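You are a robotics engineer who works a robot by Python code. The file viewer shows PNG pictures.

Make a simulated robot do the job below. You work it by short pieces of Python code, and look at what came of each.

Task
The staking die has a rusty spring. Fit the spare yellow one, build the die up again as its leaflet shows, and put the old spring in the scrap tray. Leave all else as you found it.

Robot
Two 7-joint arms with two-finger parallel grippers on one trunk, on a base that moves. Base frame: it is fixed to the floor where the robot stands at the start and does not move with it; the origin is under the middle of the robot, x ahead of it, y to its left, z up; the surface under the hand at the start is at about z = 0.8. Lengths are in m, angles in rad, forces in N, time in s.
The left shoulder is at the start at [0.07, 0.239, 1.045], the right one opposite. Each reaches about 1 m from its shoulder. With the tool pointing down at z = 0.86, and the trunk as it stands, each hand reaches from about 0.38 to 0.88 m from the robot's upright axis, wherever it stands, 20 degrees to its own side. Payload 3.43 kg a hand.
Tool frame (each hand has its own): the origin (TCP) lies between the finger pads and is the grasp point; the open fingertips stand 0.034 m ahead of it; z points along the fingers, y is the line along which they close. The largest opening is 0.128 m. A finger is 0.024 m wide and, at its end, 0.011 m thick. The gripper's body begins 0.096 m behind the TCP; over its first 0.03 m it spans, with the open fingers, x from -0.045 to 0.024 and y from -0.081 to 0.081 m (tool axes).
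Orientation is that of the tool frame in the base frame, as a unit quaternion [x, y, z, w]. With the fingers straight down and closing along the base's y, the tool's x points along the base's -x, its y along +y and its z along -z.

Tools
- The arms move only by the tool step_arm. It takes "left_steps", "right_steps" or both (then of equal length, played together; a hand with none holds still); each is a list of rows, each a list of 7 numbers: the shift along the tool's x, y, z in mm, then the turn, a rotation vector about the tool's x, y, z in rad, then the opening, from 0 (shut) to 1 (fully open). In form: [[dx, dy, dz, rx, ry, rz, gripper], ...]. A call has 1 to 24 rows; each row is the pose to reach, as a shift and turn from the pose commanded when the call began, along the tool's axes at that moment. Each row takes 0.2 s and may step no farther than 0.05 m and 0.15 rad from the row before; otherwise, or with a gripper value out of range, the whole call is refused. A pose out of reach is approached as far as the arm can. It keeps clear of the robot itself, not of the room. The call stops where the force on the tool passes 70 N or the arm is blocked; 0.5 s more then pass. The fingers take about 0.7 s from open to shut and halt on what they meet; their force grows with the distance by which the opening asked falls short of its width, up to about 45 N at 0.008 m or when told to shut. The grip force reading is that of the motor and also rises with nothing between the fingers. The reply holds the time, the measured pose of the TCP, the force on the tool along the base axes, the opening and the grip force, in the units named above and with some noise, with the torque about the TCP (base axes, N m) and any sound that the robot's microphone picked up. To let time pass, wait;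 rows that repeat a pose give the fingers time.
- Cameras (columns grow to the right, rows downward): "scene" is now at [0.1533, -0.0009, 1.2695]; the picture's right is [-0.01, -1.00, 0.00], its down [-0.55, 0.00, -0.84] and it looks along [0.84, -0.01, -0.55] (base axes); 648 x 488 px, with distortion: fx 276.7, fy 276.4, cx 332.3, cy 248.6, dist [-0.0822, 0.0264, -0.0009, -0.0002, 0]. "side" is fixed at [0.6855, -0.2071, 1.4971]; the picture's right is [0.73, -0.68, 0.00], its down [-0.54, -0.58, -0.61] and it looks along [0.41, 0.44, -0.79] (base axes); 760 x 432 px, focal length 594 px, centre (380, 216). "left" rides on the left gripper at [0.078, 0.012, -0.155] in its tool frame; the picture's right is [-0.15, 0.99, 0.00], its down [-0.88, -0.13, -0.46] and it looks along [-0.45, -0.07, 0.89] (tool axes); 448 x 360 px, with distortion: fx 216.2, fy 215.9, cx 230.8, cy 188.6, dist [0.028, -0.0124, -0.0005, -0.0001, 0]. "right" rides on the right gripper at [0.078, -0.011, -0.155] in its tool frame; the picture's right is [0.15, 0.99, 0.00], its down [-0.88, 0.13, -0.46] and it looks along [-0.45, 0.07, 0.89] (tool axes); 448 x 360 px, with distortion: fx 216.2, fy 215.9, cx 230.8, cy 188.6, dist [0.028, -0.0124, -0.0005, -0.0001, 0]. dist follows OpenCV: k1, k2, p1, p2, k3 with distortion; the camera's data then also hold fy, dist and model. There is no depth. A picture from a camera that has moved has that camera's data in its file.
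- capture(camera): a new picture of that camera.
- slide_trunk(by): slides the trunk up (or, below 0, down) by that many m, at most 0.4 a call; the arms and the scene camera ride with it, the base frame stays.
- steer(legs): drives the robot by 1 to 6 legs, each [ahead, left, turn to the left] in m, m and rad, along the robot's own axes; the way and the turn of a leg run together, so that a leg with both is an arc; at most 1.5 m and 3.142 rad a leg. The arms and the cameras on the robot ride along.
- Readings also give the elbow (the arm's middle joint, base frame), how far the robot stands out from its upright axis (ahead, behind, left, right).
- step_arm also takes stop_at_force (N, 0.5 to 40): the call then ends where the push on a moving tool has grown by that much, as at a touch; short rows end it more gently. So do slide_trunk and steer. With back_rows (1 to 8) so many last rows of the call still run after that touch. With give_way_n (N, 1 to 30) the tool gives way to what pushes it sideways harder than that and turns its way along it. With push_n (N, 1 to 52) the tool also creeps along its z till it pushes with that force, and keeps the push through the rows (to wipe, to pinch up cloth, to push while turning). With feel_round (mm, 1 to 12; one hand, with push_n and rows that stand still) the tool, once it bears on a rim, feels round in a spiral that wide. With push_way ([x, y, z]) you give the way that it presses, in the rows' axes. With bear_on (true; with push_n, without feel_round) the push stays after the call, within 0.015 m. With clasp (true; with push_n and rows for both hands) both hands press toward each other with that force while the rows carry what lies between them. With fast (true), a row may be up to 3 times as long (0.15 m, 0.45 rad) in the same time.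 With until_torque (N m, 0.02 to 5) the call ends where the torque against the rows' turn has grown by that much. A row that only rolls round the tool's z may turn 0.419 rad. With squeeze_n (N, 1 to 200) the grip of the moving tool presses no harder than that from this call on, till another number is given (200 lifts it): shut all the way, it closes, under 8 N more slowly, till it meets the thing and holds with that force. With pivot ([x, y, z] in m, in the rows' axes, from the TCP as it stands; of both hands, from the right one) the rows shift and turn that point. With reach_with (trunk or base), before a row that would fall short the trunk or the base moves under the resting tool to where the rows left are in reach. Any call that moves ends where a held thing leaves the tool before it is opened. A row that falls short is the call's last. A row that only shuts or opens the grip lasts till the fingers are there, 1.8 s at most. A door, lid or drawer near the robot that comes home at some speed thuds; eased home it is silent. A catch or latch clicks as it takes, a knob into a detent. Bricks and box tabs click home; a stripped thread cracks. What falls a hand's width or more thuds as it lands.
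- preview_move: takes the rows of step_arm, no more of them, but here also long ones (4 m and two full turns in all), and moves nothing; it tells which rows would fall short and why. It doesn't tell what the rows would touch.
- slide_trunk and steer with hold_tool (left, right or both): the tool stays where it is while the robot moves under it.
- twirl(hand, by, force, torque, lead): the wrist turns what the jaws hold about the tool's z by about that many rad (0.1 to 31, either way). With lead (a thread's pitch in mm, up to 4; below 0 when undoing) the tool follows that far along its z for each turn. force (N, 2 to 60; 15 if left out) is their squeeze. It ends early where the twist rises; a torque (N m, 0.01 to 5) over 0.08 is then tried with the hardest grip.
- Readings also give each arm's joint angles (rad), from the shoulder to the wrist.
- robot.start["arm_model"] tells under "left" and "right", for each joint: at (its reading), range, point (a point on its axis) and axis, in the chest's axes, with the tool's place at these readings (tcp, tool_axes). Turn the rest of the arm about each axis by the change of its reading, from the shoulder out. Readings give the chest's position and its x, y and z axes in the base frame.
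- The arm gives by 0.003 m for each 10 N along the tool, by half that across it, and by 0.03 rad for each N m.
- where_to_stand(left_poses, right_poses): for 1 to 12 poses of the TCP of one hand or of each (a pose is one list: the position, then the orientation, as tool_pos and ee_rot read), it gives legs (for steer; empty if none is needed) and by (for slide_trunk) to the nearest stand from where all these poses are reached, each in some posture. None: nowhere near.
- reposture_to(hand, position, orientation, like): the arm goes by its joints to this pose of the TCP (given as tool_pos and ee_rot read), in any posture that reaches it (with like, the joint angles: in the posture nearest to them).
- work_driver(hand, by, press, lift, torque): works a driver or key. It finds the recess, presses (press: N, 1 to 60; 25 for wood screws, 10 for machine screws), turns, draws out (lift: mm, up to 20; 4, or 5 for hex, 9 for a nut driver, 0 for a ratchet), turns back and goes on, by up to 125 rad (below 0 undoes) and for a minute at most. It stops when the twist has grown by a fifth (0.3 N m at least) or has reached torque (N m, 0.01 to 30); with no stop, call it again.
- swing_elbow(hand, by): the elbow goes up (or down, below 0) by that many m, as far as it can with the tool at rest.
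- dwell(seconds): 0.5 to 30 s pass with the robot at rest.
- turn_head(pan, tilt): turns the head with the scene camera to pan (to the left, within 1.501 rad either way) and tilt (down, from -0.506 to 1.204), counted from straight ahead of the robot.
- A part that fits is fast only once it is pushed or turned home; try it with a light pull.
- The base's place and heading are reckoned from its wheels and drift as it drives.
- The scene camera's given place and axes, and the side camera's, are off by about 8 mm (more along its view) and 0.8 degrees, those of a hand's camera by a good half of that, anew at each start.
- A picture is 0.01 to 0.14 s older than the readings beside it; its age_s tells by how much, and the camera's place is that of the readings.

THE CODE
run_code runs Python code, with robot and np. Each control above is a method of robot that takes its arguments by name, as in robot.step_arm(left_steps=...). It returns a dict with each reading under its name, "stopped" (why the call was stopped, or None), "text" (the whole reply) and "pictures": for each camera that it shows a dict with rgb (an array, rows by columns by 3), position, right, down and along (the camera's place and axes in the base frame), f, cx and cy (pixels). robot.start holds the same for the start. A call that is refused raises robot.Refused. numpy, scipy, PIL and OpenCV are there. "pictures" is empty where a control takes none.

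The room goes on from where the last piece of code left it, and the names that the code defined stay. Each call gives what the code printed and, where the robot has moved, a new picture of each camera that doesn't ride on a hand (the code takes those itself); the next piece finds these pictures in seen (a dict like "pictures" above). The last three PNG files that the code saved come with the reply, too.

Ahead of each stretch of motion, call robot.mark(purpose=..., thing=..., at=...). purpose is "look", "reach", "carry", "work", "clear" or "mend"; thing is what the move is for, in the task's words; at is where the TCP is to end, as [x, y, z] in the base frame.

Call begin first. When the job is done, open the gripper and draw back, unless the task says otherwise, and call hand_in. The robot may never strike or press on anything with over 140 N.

Request:
begin()

```text
The code runs in /workdir/runs/start0.
clock: 0.0
left_tool_pos: [0.5675, 0.1874, 1.0104]
left_ee_rot: [-0.001, 1.0, 0.0, -0.001]
left_ft_force: [0.1, -0.5, -0.4]
left_moment: [0.04, 0.03, 0.0]
left_opening: 0.1279
left_finger_force: 0.0
left_joint angles: [1.684, 0.614, -1.161, 1.782, 1.775, -2.011, 1.234]
left_elbow: [0.4335, 0.4627, 1.0998]
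right_tool_pos: [0.492, -0.1748, 1.0035]
right_ee_rot: [0.0, 1.0, 0.0, 0.0]
right_ft_force: [0.4, 0.0, 0.0]
right_moment: [0.02, -0.01, 0.0]
right_opening: 0.128
right_finger_force: 0.1
right_joint angles: [1.653, 0.635, -1.087, 2.028, -1.257, 2.009, -1.662]
right_elbow: [0.4293, -0.4721, 1.0873]
trunk travel left (down, up): [-0.525, 0.415]
robot x, y, heading: [-0.0016, 0.0014, 0.001]
stands out: [0.62, 0.299, 0.544, 0.552]
chest position: [0.0049, -0.0008, 1.0446]
chest axes: [[1.0, 0.0, -0.0043], [0.0, 1.0, 0.0], [0.0043, 0.0, 1.0]]
head pan, tilt: [-0.009, 0.576]
at 0 s; pictures: scene, side
```

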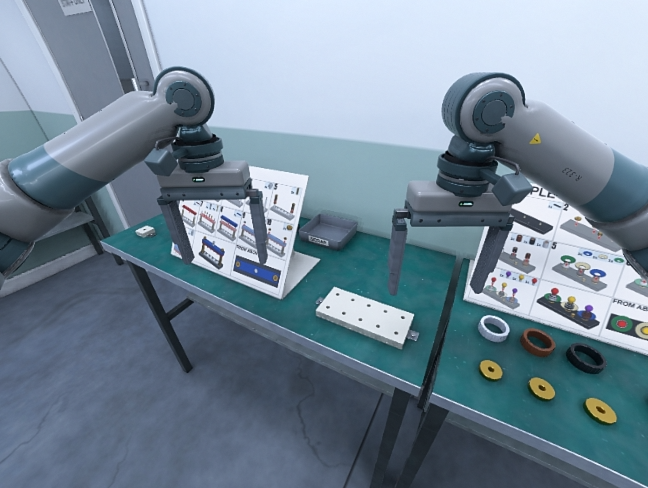

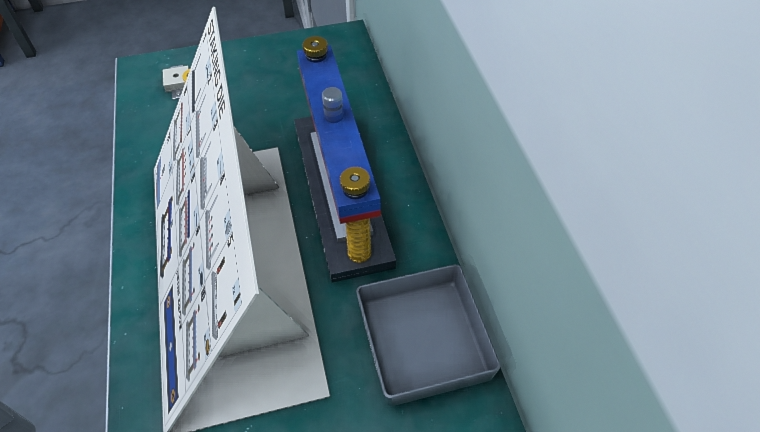

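```python
from PIL import Image
import cv2, json
print(robot.start.keys())
P={}
for c in ['scene','side','left','right']:
    r=robot.capture(camera=c)
    p=r['pictures'][c]
    P[c]=p
    print(c,{k:v for k,v in p.items() if k!='rgb'})
def save(p,name,s=2,box=None):
    im=Image.fromarray(p['rgb'] if isinstance(p,dict) else p)
    if box: im=im.crop(box)
    im=im.resize((int(im.width*s),int(im.height*s)),Image.LANCZOS)
    im.save(name)
save(P['left'],'l.png',2.5);save(P['right'],'r.png',2);save(P['scene'],'s.png',6,(120,150,380,330))
print(robot.start['arm_model'])
```

```text
dict_keys(['stopped', 'text', 'clock', 'left_tool_pos', 'left_ee_rot', 'left_ft_force', 'left_moment', 'left_opening', 'left_finger_force', 'left_joint angles', 'left_elbow', 'right_tool_pos', 'right_ee_rot', 'right_ft_force', 'right_moment', 'right_opening', 'right_finger_force', 'right_joint angles', 'right_elbow', 'trunk travel left (down, up)', 'robot x, y, heading', 'stands out', 'chest position', 'chest axes', 'head pan, tilt', 'pictures', 'arm_model'])
scene {'position': array([ 1.5330e-01, -9.0000e-04,  1.2695e+00]), 'right': array([-0.009, -1.   ,  0.   ]), 'down': array([-0.5487,  0.0049, -0.836 ]), 'along': array([ 0.836 , -0.0076, -0.5487]), 'f': 276.7, 'cx': 332.3, 'cy': 248.6, 'fy': 276.4, 'dist': array([-0.0822,  0.0264, -0.0009, -0.0002,  0.    ]), 'model': 'radial', 'age_s': 0.02}
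side {'position': array([ 0.6855, -0.2071,  1.4971]), 'right': array([ 0.731 , -0.6823,  0.    ]), 'down': array([-0.5417, -0.5803, -0.6081]), 'along': array([ 0.4149,  0.4446, -0.7938]), 'f': 593.5, 'cx': 380.0, 'cy': 216.0, 'age_s': 0.077}
left {'position': array([0.4907, 0.2004, 1.1656]), 'right': array([1.457e-01, 9.893e-01, 2.000e-04]), 'down': array([ 0.8809, -0.1299,  0.455 ]), 'along': array([ 0.4502, -0.0661, -0.8904]), 'f': 216.2, 'cx': 230.8, 'cy': 188.6, 'fy': 215.9, 'dist': array([ 0.028 , -0.0124, -0.0005, -0.0001,  0.    ]), 'model': 'radial', 'age_s': 0.032}
right {'position': array([ 0.4159, -0.1852,  1.1586]), 'right': array([-1.455e-01,  9.893e-01, -4.000e-04]), 'down': array([0.8811, 0.1298, 0.4547]), 'along': array([ 0.4499,  0.0659, -0.8906]), 'f': 216.2, 'cx': 230.8, 'cy': 188.6, 'fy': 215.9, 'dist': array([ 0.028 , -0.0124, -0.0005, -0.0001,  0.    ]), 'model': 'radial', 'age_s': 0.025}
{'left': {'at': [1.68494, 0.61418, -1.16047, 1.78268, 1.7757, -2.01079, 1.23342], 'range': [[-1.15192, 2.96706], [-0.40143, 2.56563], [-2.56563, 2.56563], [0.03491, 2.51327], [-2.86234, 2.86234], [-2.00713, 2.00713], [-3.00197, 3.00197]], 'point': [[0.0655, 0.1633, 0.0006], [0.0655, 0.2394, 0.0006], [0.1698, 0.3135, 0.013], [0.4288, 0.4618, 0.057], [0.4899, 0.3831, 0.1093], [0.5576, 0.1877, 0.2073], [0.5581, 0.1877, 0.1523]], 'axis': [[0.0, -1.0, 0.0], [-0.1181, 0.0, 0.993], [-0.8116, -0.5762, -0.0965], [0.3366, -0.3261, -0.8834], [-0.2962, 0.8539, -0.428], [-0.9436, -0.3309, -0.0071], [-0.0075, -0.0001, 1.0]], 'slides': [False, False, False, False, False, False, False], 'tcp': [0.5594, 0.1877, -0.0287], 'tool_axes': [[-1.0, 0.0, -0.0075], [0.0, 1.0, 0.0001], [0.0075, 0.0001, -1.0]]}, 'right': {'at': [1.653, 0.63582, -1.08786, 2.02877, -1.25646, 2.0094, -1.66173],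 'range': [[-1.15192, 2.96706], [-0.40143, 2.56563], [-2.56563, 2.56563], [0.03491, 2.51327], [-2.86234, 2.86234], [-2.00713, 2.00713], [-3.00197, 3.00197]], 'point': [[0.0655, -0.1633, 0.0006], [0.0655, -0.2394, 0.0006], [0.1685, -0.3158, 0.0096], [0.4247, -0.4706, 0.047], [0.4637, -0.3806, 0.1021], [0.482, -0.1742, 0.1994], [0.4824, -0.1742, 0.1444]], 'axis': [[0.0, -1.0, 0.0], [0.0863, 0.0, -0.9963], [0.8016, -0.5938, 0.0695], [-0.3511, -0.3736, 0.8586], [0.0797, 0.9017, 0.4249], [-0.9958, 0.0914, -0.0073], [0.0073, -0.0004, -1.0]], 'slides': [False, False, False, False, False, False, False], 'tcp': [0.4837, -0.1743, -0.0366], 'tool_axes': [[-1.0, 0.0007, -0.0073], [0.0007, 1.0, -0.0004], [0.0073, -0.0004, -1.0]]}}
at 0 s; pictures: l.png, r.png, s.png
```

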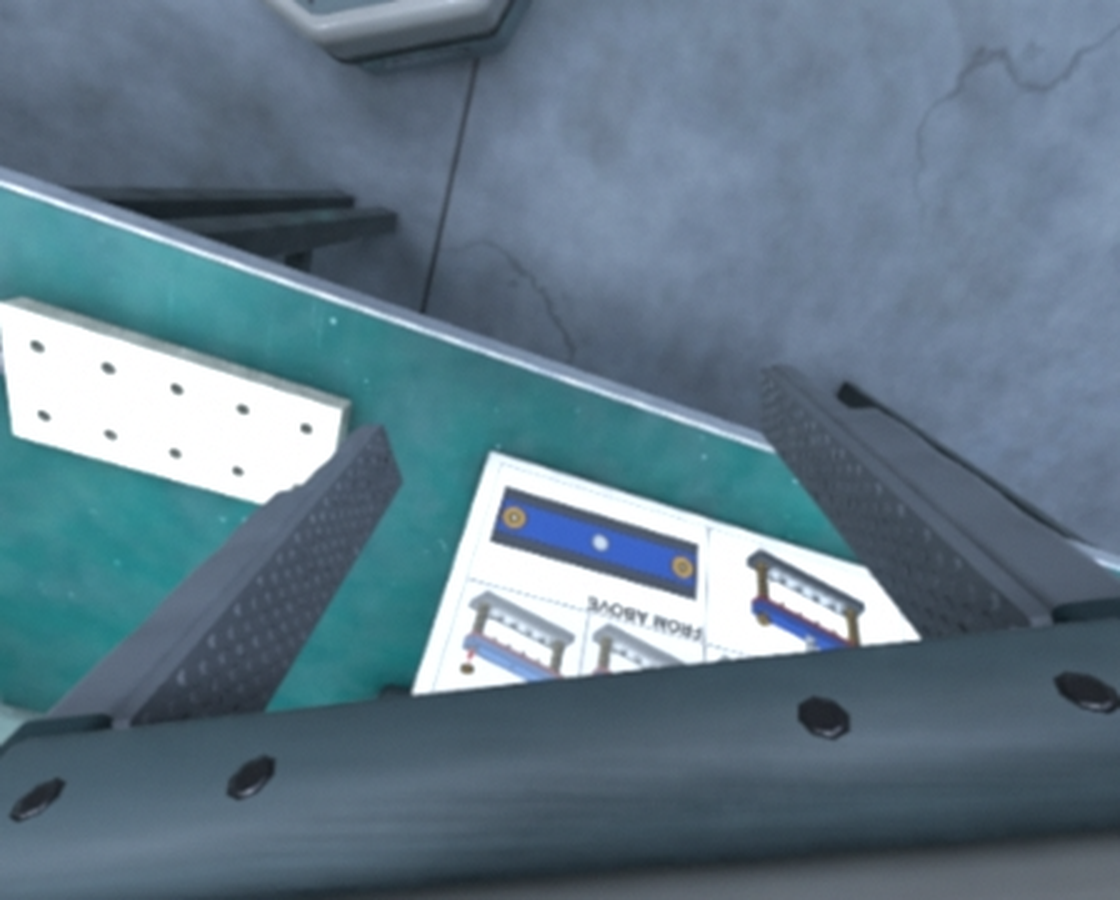

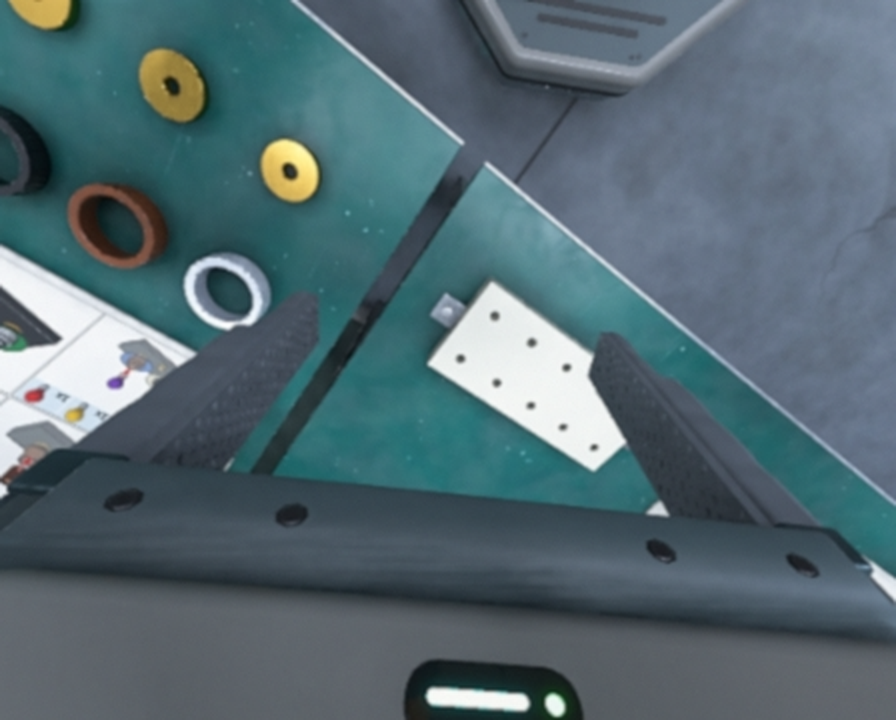

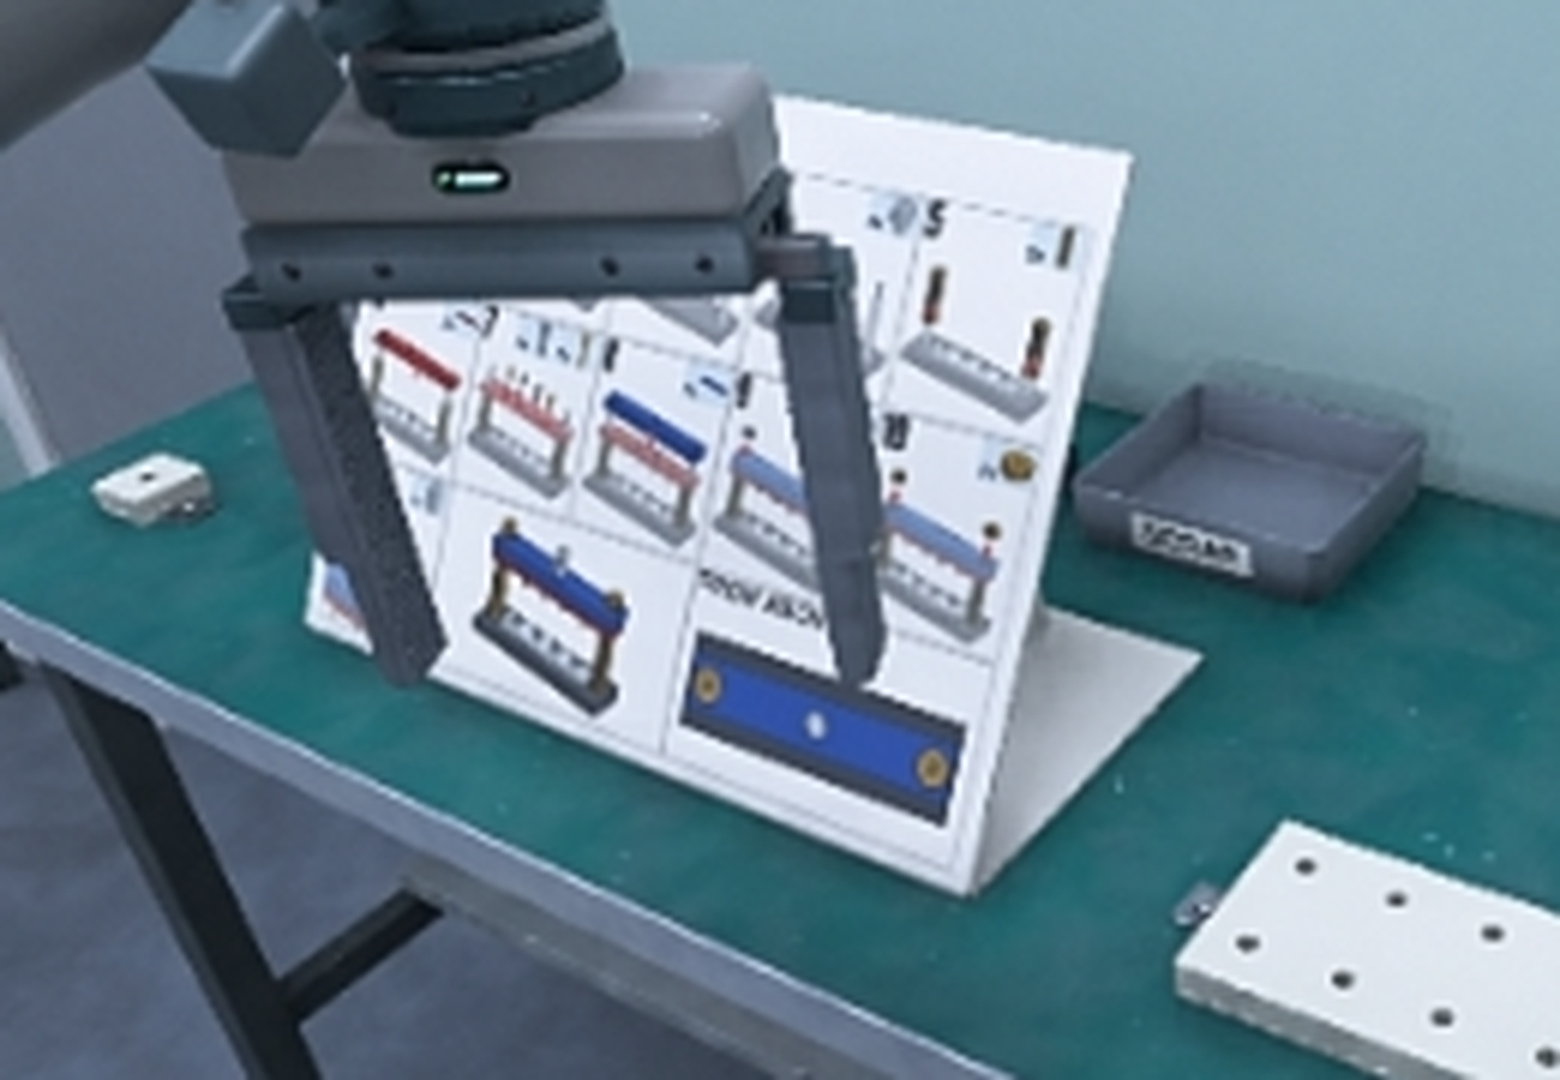

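```python
save(P['side'],'a.png',5,(260,10,460,300));save(P['side'],'b.png',3.5,(100,0,330,432)); save(P['scene'],'c.png',2.4)
```

```text
at 0 s; pictures: a.png, b.png, c.png
```

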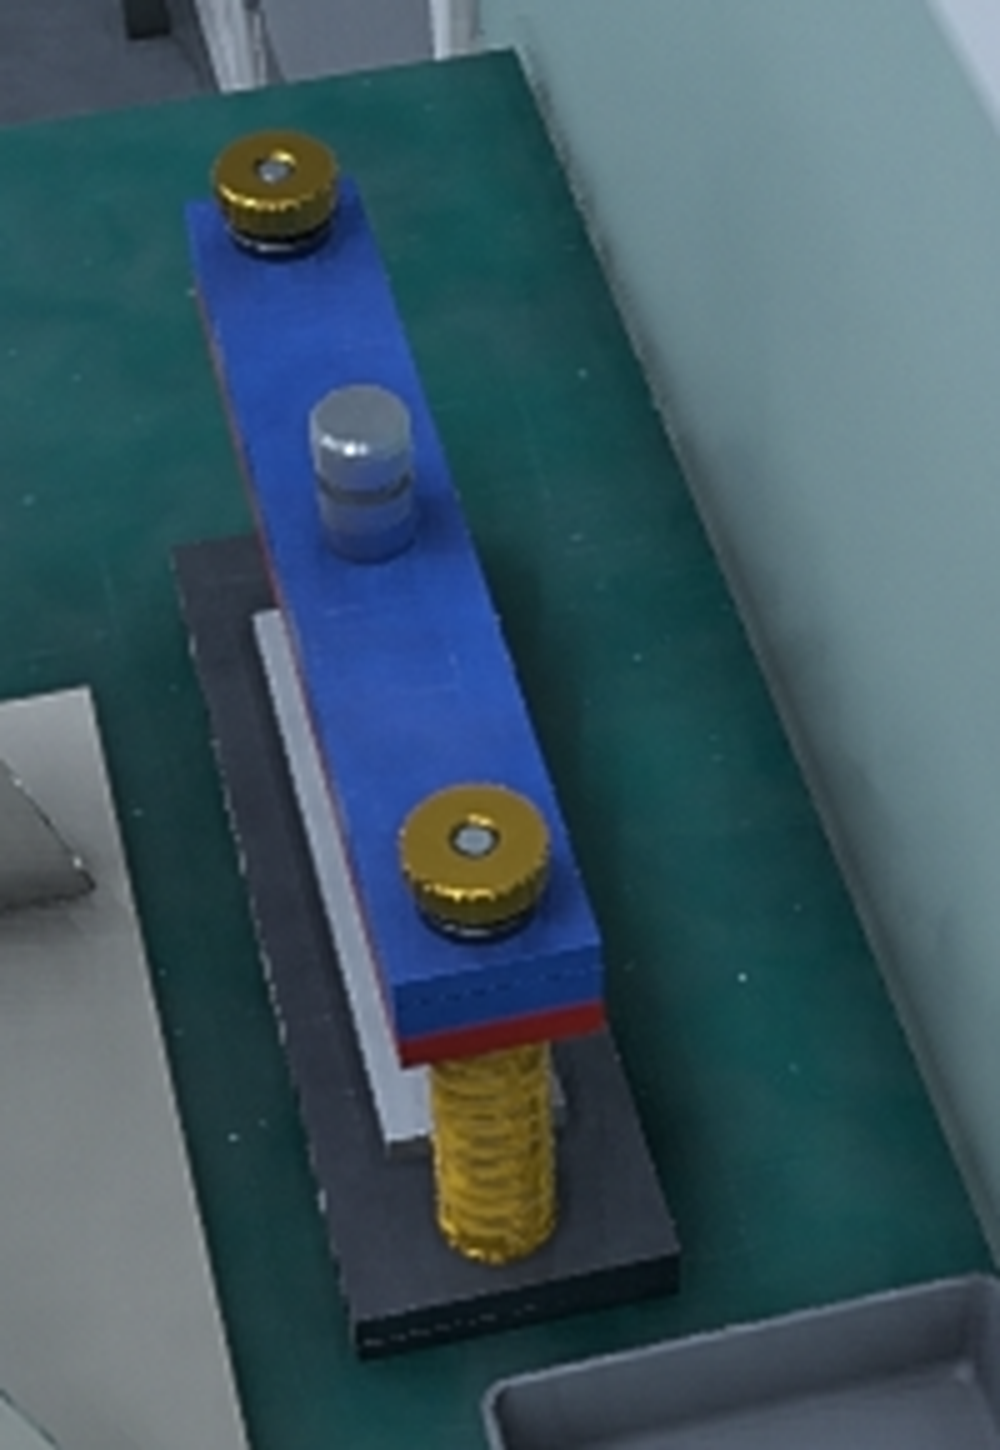

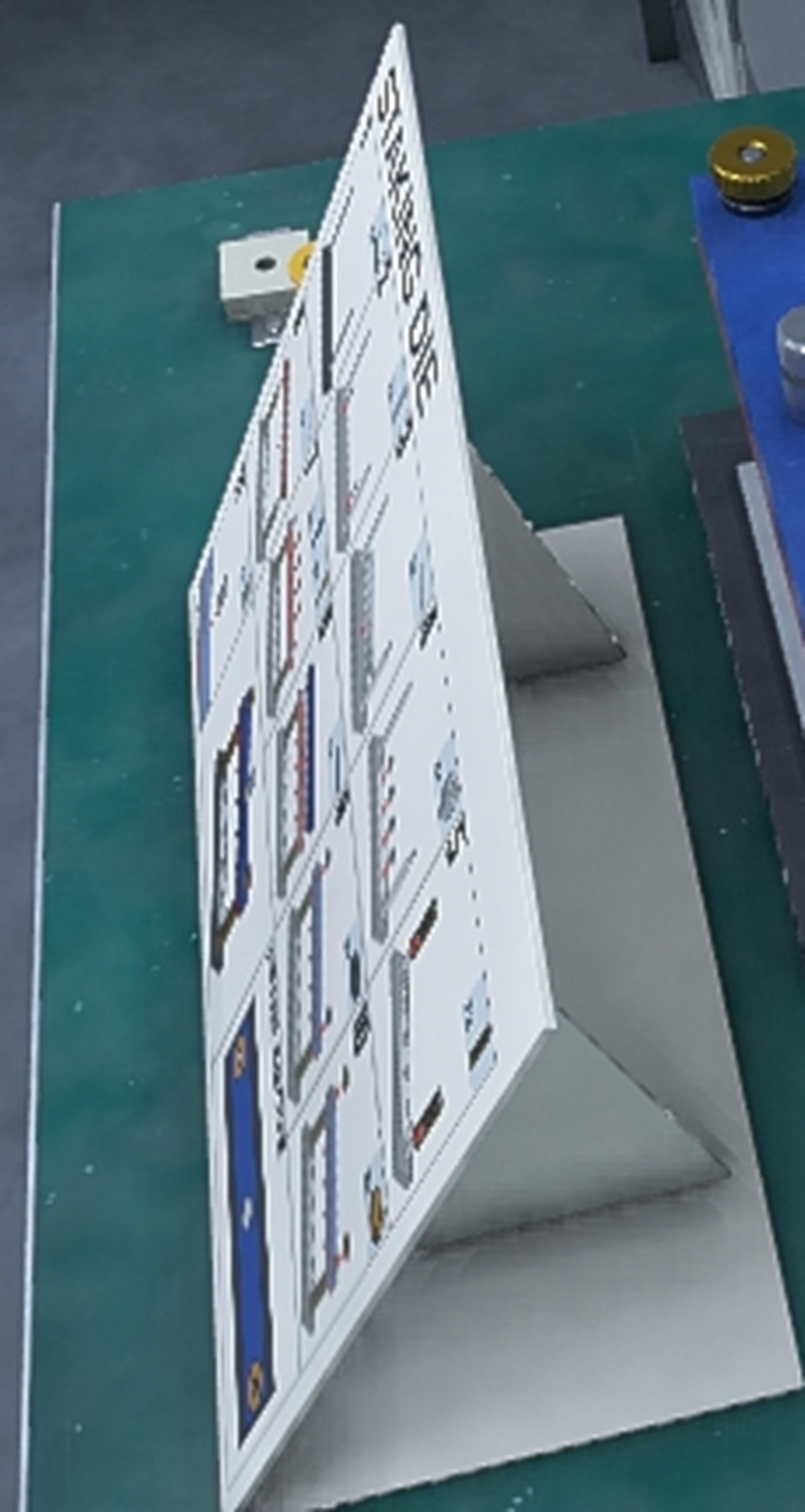

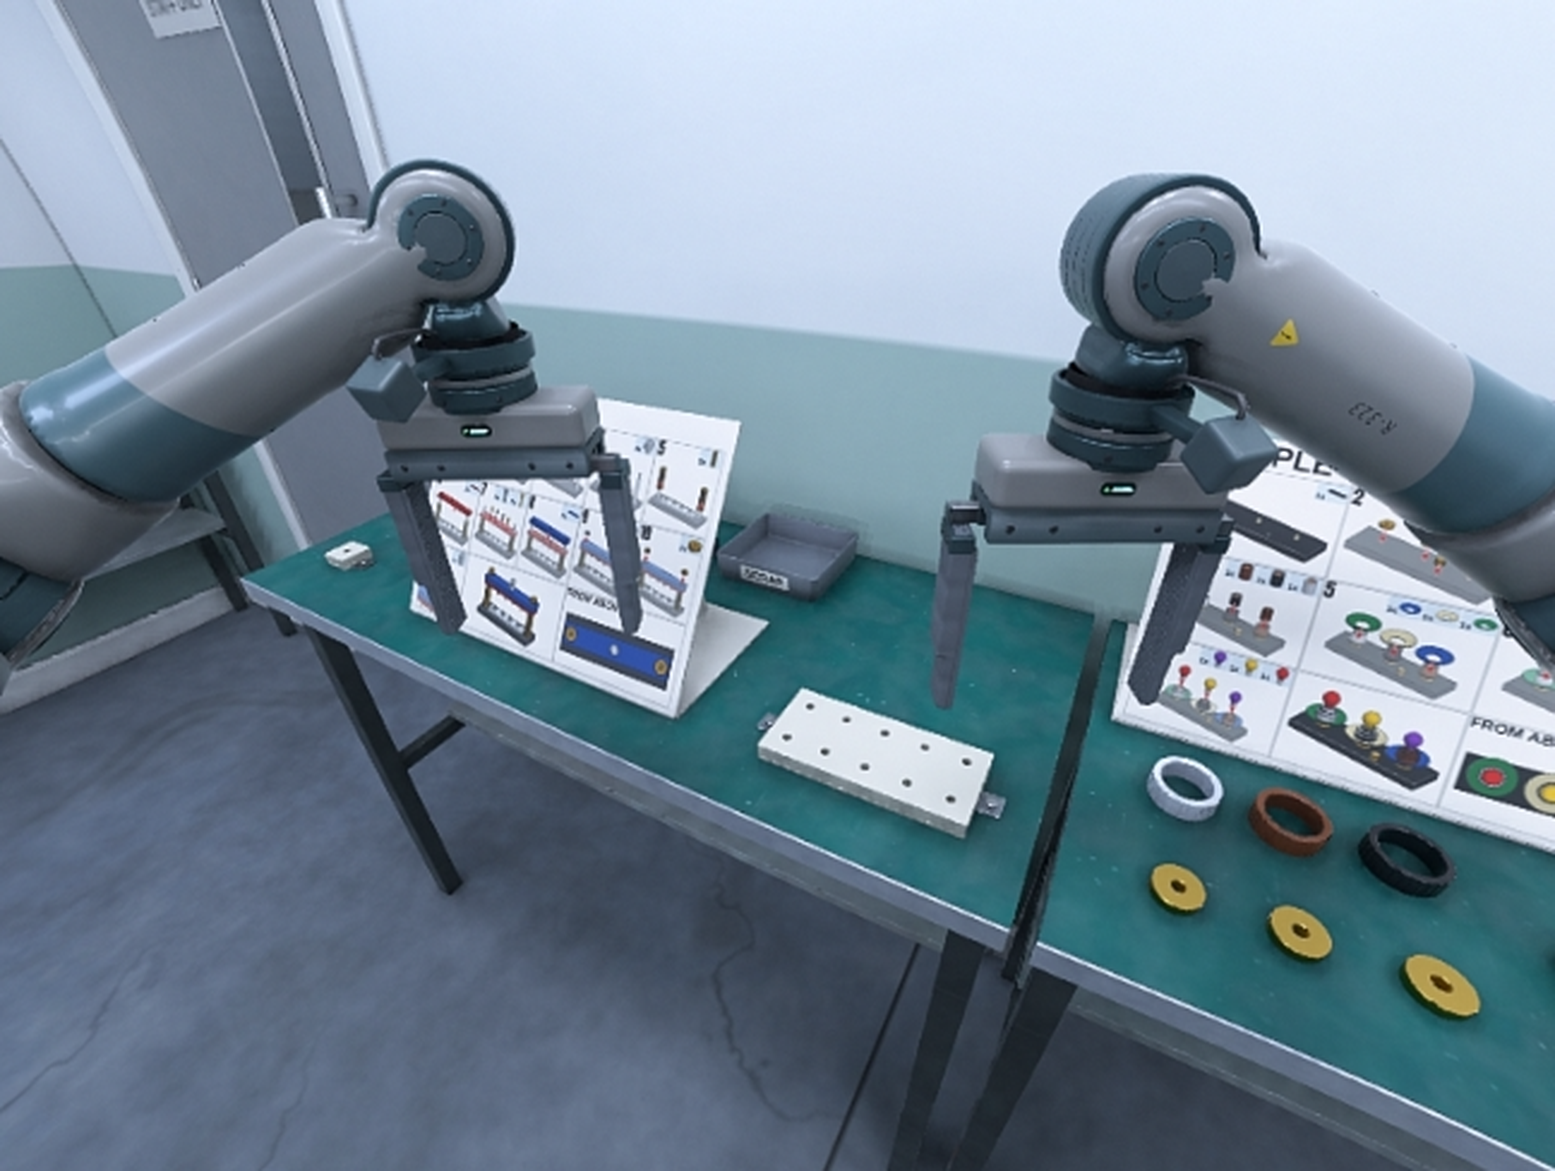

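```python
from scipy.spatial.transform import Rotation as R
np.set_printoptions(precision=4,suppress=True,linewidth=160)
def ray(p,u,v):
    fx=p['f'];fy=p.get('fy',fx)
    K=np.array([[fx,0,p['cx']],[0,fy,p['cy']],[0,0,1.]])
    d=np.array(p.get('dist',np.zeros(5)),float)
    x,y=cv2.undistortPointsIter(np.array([[[u,v]]],float),K,d,None,None,(3,50,1e-9))[0,0]
    r=np.array(p['right'])*x+np.array(p['down'])*y+np.array(p['along'])
    return np.array(p['position'],float),r/np.linalg.norm(r)
def onz(p,u,v,z):
    o,r=ray(p,u,v); return o+r*(z-o[2])/r[2]
def proj(p,X):
    X=np.atleast_2d(X)-np.array(p['position'])
    c=np.stack([X@p['right'],X@p['down'],X@p['along']],1)
    fx=p['f'];fy=p.get('fy',fx)
    K=np.array([[fx,0,p['cx']],[0,fy,p['cy']],[0,0,1.]])
    d=np.array(p.get('dist',np.zeros(5)),float)
    return cv2.projectPoints(c,np.zeros(3),np.zeros(3),K,d)[0][:,0]
def tri(*obs):
    A=np.zeros((3,3));b=np.zeros(3);L=[]
    for p,u,v in obs:
        o,r=ray(p,u,v);M=np.eye(3)-np.outer(r,r);A+=M;b+=M@o;L.append((o,M))
    X=np.linalg.solve(A,b)
    return X,[round(float(np.linalg.norm(M@(X-o))),4) for o,M in L]
S=P['scene'];D=P['side']
def cz(u,v,s,box): return ((u+.5)/s-.5+box[0],(v+.5)/s-.5+box[1])
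b=(120,150)
print('leaflet top right',tri((S,*cz(1130,155,6,b)),(D,*cz(553,1025,3.5,(100,0)))))
print('leaflet foot back right',tri((S,*cz(1203,657,6,b)),(D,329,396)))
print('small block hole',tri((S,*cz(148,476,6,b)),(D,*cz(265,263,3.5,(100,0)))))
print('tray corner',tri((S,*cz(1198,385,6,b)),(D,459,266)),tri((S,*cz(1075,480,6,b)),(D,357,288)))
print('leaflet front right',tri((S,*cz(975,895,6,b)),(P['left'],*cz(493,452,2.5,(0,0)))))
for n,(u,v) in dict(tabFL=(116,58),tabBL=(364,20),tabF=(108,430),tabB=(525,430),baseNL=(331,277),baseNR=(396,267),baseFL=(295,121),trayNL=(390,403),leafFL=(154,170),footBL=(278,148),footBR=(329,396)).items():
    print(n,onz(D,u,v,0.8))
for n,(u,v) in dict(tabFL=(101,243),tabFR=(420,388),tabBR=(457,257),rackFL=(316,315),rackFR=(402,348),rackBR=(414,321)).items():
    print(n,onz(S,u,v,0.8))
```

```text
leaflet top right (array([0.7831, 0.0495, 1.0601]), [0.0008, 0.0008])
leaflet foot back right (array([0.8206, 0.0286, 0.7943]), [0.0006, 0.0006])
small block hole (array([0.9966, 0.6644, 0.8044]), [0.0009, 0.0009])
tray corner (array([1.0562, 0.0365, 0.8268]), [0.0017, 0.0017]) (array([0.9313, 0.0999, 0.8327]), [0.0002, 0.0002])
leaflet front right (array([0.6475, 0.1152, 0.8014]), [0.002, 0.002])
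tabFL [0.9436 0.7886 0.8   ]
tabBL [1.3604 0.5625 0.8   ]
tabF [0.6061 0.17   0.8   ]
tabB [ 0.9595 -0.1599  0.8   ]
baseNL [0.9288 0.1521 0.8   ]
baseNR [1.0052 0.103  0.8   ]
baseFL [1.0828 0.4287 0.8   ]
trayNL [ 0.867  -0.0301  0.8   ]
leafFL [0.8522 0.4925 0.8   ]
footBL [1.0237 0.3978 0.8   ]
footBR [0.8193 0.0261 0.8   ]
tabFL [0.9087 0.7671 0.8   ]
tabFR [ 0.4151 -0.1592  0.8   ]
tabBR [ 0.819  -0.3813  0.8   ]
rackFL [0.5936 0.0321 0.8   ]
rackFR [ 0.5012 -0.1448  0.8   ]
rackBR [ 0.5722 -0.187   0.8   ]
at 0 s; pictures: none, as the robot has not moved
```

```python
L=P['left'];Rr=P['right']
print(tri((L,*cz(338,58,2.5,(0,0))),(Rr,*cz(505,76,2,(0,0)))))
print(tri((L,*cz(490,36,2.5,(0,0))),(Rr,*cz(630,90,2,(0,0)))))
ZT=0.79
a=onz(S,101,243,ZT);b_=onz(S,420,388,ZT);d=a-b_;print(np.degrees(np.arctan2(d[1],d[0])))
a=onz(D,116,58,ZT);b_=onz(D,108,430,ZT);d=a-b_;print(np.degrees(np.arctan2(d[1],d[0])))
TH=np.radians(-28.3)
Bm=R.from_euler('z',TH).as_matrix()
def toB(X): return np.asarray(X)@Bm
def frB(X): return np.asarray(X)@Bm.T
for n,(u,v) in dict(tabFL=(116,58),tabBL=(364,20),tabF=(108,430),tabB=(525,430),baseNL=(332,281),baseNR=(396,268),trayNL=(390,403),leafFL=(154,170),footBL=(278,148),footBR=(329,396)).items():
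    print(n,toB(onz(D,u,v,ZT)))
bx=(260,10)
for z in [0.80,0.805,0.81]:
    print(z,[toB(onz(D,*cz(u,v,5,bx),z)) for u,v in [(352,1322),(678,1252),(172,548),(497,1215)]])
for z in [0.9,0.92,0.94,0.96]:
    print(z,[toB(onz(D,*cz(u,v,5,bx),z)) for u,v in [(474,840),(274,170),(361,415),(392,982),(601,942),(187,205)]])
for z in [0.82,0.85,0.88]: print('spare',toB(onz(D,189,75,z)))
for n,(u,v) in dict(tabFL=(101,243),tabFR=(420,388),tabBR=(457,257),rackFL=(316,315),rackFR=(402,348),leg1=(188,371),leg2=(122,263)).items():
    print(n,toB(onz(S,u,v,0 if n=='leg1' else ZT)))
```

```text
(array([ 0.2693, -0.1239,  0.1675]), [0.0044, 0.0044])
(array([0.2705, 0.1069, 0.189 ]), [0.0057, 0.0057])
61.95031949247394
61.38150331366034
tabFL [0.4534 1.156  0.79  ]
tabBL [0.9344 1.1545 0.79  ]
tabF [0.4495 0.4413 0.79  ]
tabB [0.9237 0.3166 0.79  ]
baseNL [0.7463 0.5738 0.79  ]
baseNR [0.8377 0.5717 0.79  ]
trayNL [0.7787 0.388  0.79  ]
leafFL [0.5142 0.8476 0.79  ]
footBL [0.7129 0.8455 0.79  ]
footBR [0.7091 0.4153 0.79  ]
0.8 [array([0.7453, 0.5794, 0.8   ]), array([0.8383, 0.5787, 0.8   ]), array([0.7492, 0.8955, 0.8   ]), array([0.7922, 0.6037, 0.8   ])]
0.805 [array([0.745 , 0.5762, 0.805 ]), array([0.8373, 0.5756, 0.805 ]), array([0.7489, 0.8901, 0.805 ]), array([0.7916, 0.6004, 0.805 ])]
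0.81 [array([0.7447, 0.5731, 0.81  ]), array([0.8364, 0.5724, 0.81  ]), array([0.7486, 0.8847, 0.81  ]), array([0.7909, 0.5971, 0.81  ])]
0.9 [array([0.8014, 0.6561, 0.9   ]), array([0.8046, 0.9546, 0.9   ]), array([0.8073, 0.8302, 0.9   ]), array([0.7699, 0.6144, 0.9   ]), array([0.8252, 0.6136, 0.9   ]), array([0.774 , 0.9438, 0.9   ])]
0.92 [array([0.798 , 0.6389, 0.92  ]), array([0.8011, 0.9274, 0.92  ]), array([0.8038, 0.8071, 0.92  ]), array([0.7677, 0.5986, 0.92  ]), array([0.8211, 0.5978, 0.92  ]), array([0.7716, 0.9169, 0.92  ])]
0.94 [array([0.7947, 0.6217, 0.94  ]), array([0.7977, 0.9002, 0.94  ]), array([0.8002, 0.7841, 0.94  ]), array([0.7654, 0.5828, 0.94  ]), array([0.8169, 0.582 , 0.94  ]), array([0.7692, 0.8901, 0.94  ])]
0.96 [array([0.7914, 0.6045, 0.96  ]), array([0.7942, 0.873 , 0.96  ]), array([0.7967, 0.7611, 0.96  ]), array([0.7631, 0.567 , 0.96  ]), array([0.8128, 0.5663, 0.96  ]), array([0.7667, 0.8633, 0.96  ])]
spare [0.5884 1.0315 0.82  ]
spare [0.5934 0.9921 0.85  ]
spare [0.5984 0.9527 0.88  ]
tabFL [0.4428 1.1283 0.79  ]
tabFR [0.4475 0.0563 0.79  ]
tabBR [0.9182 0.0521 0.79  ]
rackFL [0.5153 0.3148 0.79  ]
rackFR [0.5179 0.1109 0.79  ]
leg1 [0.4956 1.0929 0.    ]
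leg2 [0.4125 0.9402 0.79  ]
at 0 s; pictures: none, as the robot has not moved
```

```python
for u,v in [(0,297),(119,263),(101,252)]: print(toB(onz(S,u,v,0)))
AM=robot.start['arm_model']
def fk(hand,q,chest=None):
    m=AM[hand];T=np.eye(4);pts=[];axs=[]
    for i in range(7):
        p=np.array(m['point'][i]);a=np.array(m['axis'][i]);a=a/np.linalg.norm(a)
        pts.append(T[:3,:3]@p+T[:3,3]);axs.append(T[:3,:3]@a)
        Rm=R.from_rotvec(a*(q[i]-m['at'][i])).as_matrix()
        Ti=np.eye(4);Ti[:3,:3]=Rm;Ti[:3,3]=p-Rm@p
        T=T@Ti
    tcp=T[:3,:3]@np.array(m['tcp'])+T[:3,3]
    Rt=T[:3,:3]@np.array(m['tool_axes']).T
    return tcp,Rt,np.array(pts),np.array(axs)
t,Rt,pts,_=fk('left',AM['left']['at'])
print(np.linalg.norm(pts[3]-pts[1]),np.linalg.norm(pts[5]-pts[3]),np.linalg.norm(t-pts[5]))
t,Rt,pts,_=fk('left',[1.68,0.6,-1.16,0.035,1.77,-2,1.2]);print(np.linalg.norm(pts[5]-pts[1]))
def Rtool(yaw):  # tool down, yaw about vertical in the bench frame (0: camera toward the robot)
    return R.from_euler('z',TH+yaw)*R.from_quat([0,1,0,0])
def pose(u,v,z,yaw=0): return list(frB([u,v,z]))+list(Rtool(yaw).as_quat())
r=robot.where_to_stand(left_poses=[pose(.795,.865,.99),pose(.795,.865,.87),pose(.795,.865,1.1),pose(.6,.98,.86),pose(.76,1.0,.83)],right_poses=[pose(.795,.73,.95,np.pi/2),pose(.795,.73,1.1,np.pi/2),pose(.795,.598,.99),pose(.845,.455,.88)])
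print(r['text'])
```

```text
[0.2263 2.7239 0.    ]
[0.8568 2.3933 0.    ]
[0.87   2.7063 0.    ]
0.4296854779952425 0.3380981218522221 0.2360068643069519
0.7659902557519582
legs: [[0.525, 0.3, 0.0]]
by: 0.0
at 0 s; pictures: scene, side
```

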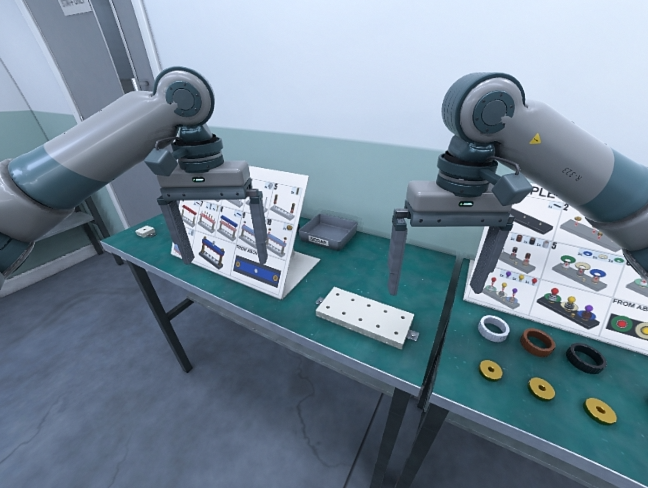

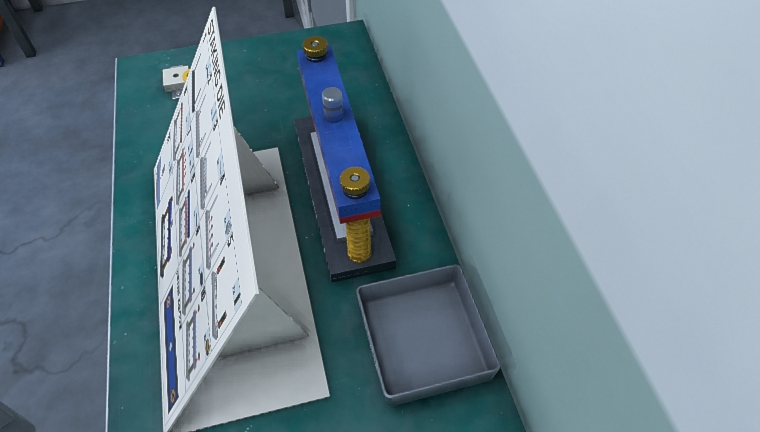

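```python
def leg_to(r,u,v,hd=TH):
    x,y,h=r['robot x, y, heading']
    d=frB([u,v,0])[:2]-np.array([x,y]);th=hd-h
    c,s=np.cos(-h),np.sin(-h);d=np.array([c*d[0]-s*d[1],s*d[0]+c*d[1]])
    if abs(th)<1e-4: return [float(d[0]),float(d[1]),0.]
    V=np.array([[np.sin(th),-(1-np.cos(th))],[1-np.cos(th),np.sin(th)]])/th
    a=np.linalg.solve(V,d);return [float(a[0]),float(a[1]),float(th)]
lg=leg_to(robot.start,-0.01,0.66);print(lg)
robot.mark(purpose='reach',thing='staking die and its leaflet',at=[float(x) for x in frB([0.557,0.847,1.01])])
st=robot.steer(legs=[lg]);print(st['text'])
def cap(c): return robot.capture(camera=c)['pictures'][c]
def capavg(c,n=4):
    ps=[cap(c) for i in range(n)];p=dict(ps[-1]);p['rgb']=np.mean([q['rgb'] for q in ps],0).round().astype(np.uint8)
    for k in ['position','right','down','along']: p[k]=np.mean([q[k] for q in ps],0)
    return p
P1={c:capavg(c) for c in ['scene','left','right']}
save(P1['scene'],'a.png',5,(190,160,500,400));save(P1['left']['rgb'][::-1,::-1].copy(),'b.png',3);save(P1['right']['rgb'][::-1,::-1].copy(),'c.png',3)
```

```text
[0.1554439441169919, 0.6479695760100839, -0.4949281783143953]
clock: 3.8
left_tool_pos: [0.8857, 0.4631, 1.0111]
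left_ee_rot: [0.251, 0.968, 0.0, -0.001]
left_ft_force: [0.3, -0.5, 0.3]
left_moment: [0.0, 0.0, -0.01]
left_opening: 0.1279
left_finger_force: 0.0
left_joint angles: [1.684, 0.614, -1.161, 1.782, 1.777, -2.011, 1.234]
left_elbow: [0.9023, 0.7667, 1.1003]
right_tool_pos: [0.6446, 0.1843, 1.0033]
right_ee_rot: [0.253, 0.968, 0.0, 0.0]
right_ft_force: [0.1, 0.2, 0.0]
right_moment: [0.01, -0.01, -0.01]
right_opening: 0.128
right_finger_force: 0.1
right_joint angles: [1.653, 0.635, -1.087, 2.028, -1.255, 2.011, -1.662]
right_elbow: [0.4449, -0.0428, 1.0899]
trunk travel left (down, up): [-0.525, 0.415]
robot x, y, heading: [0.2995, 0.5729, -0.512]
stands out: [0.619, 0.299, 0.543, 0.553]
chest position: [0.3042, 0.5726, 1.0443]
chest axes: [[0.8734, -0.4869, -0.004], [0.4869, 0.8734, 0.0008], [0.0031, -0.0026, 1.0]]
head pan, tilt: [-0.009, 0.576]
at 4 s; pictures: scene, side, a.png, b.png, c.png
```

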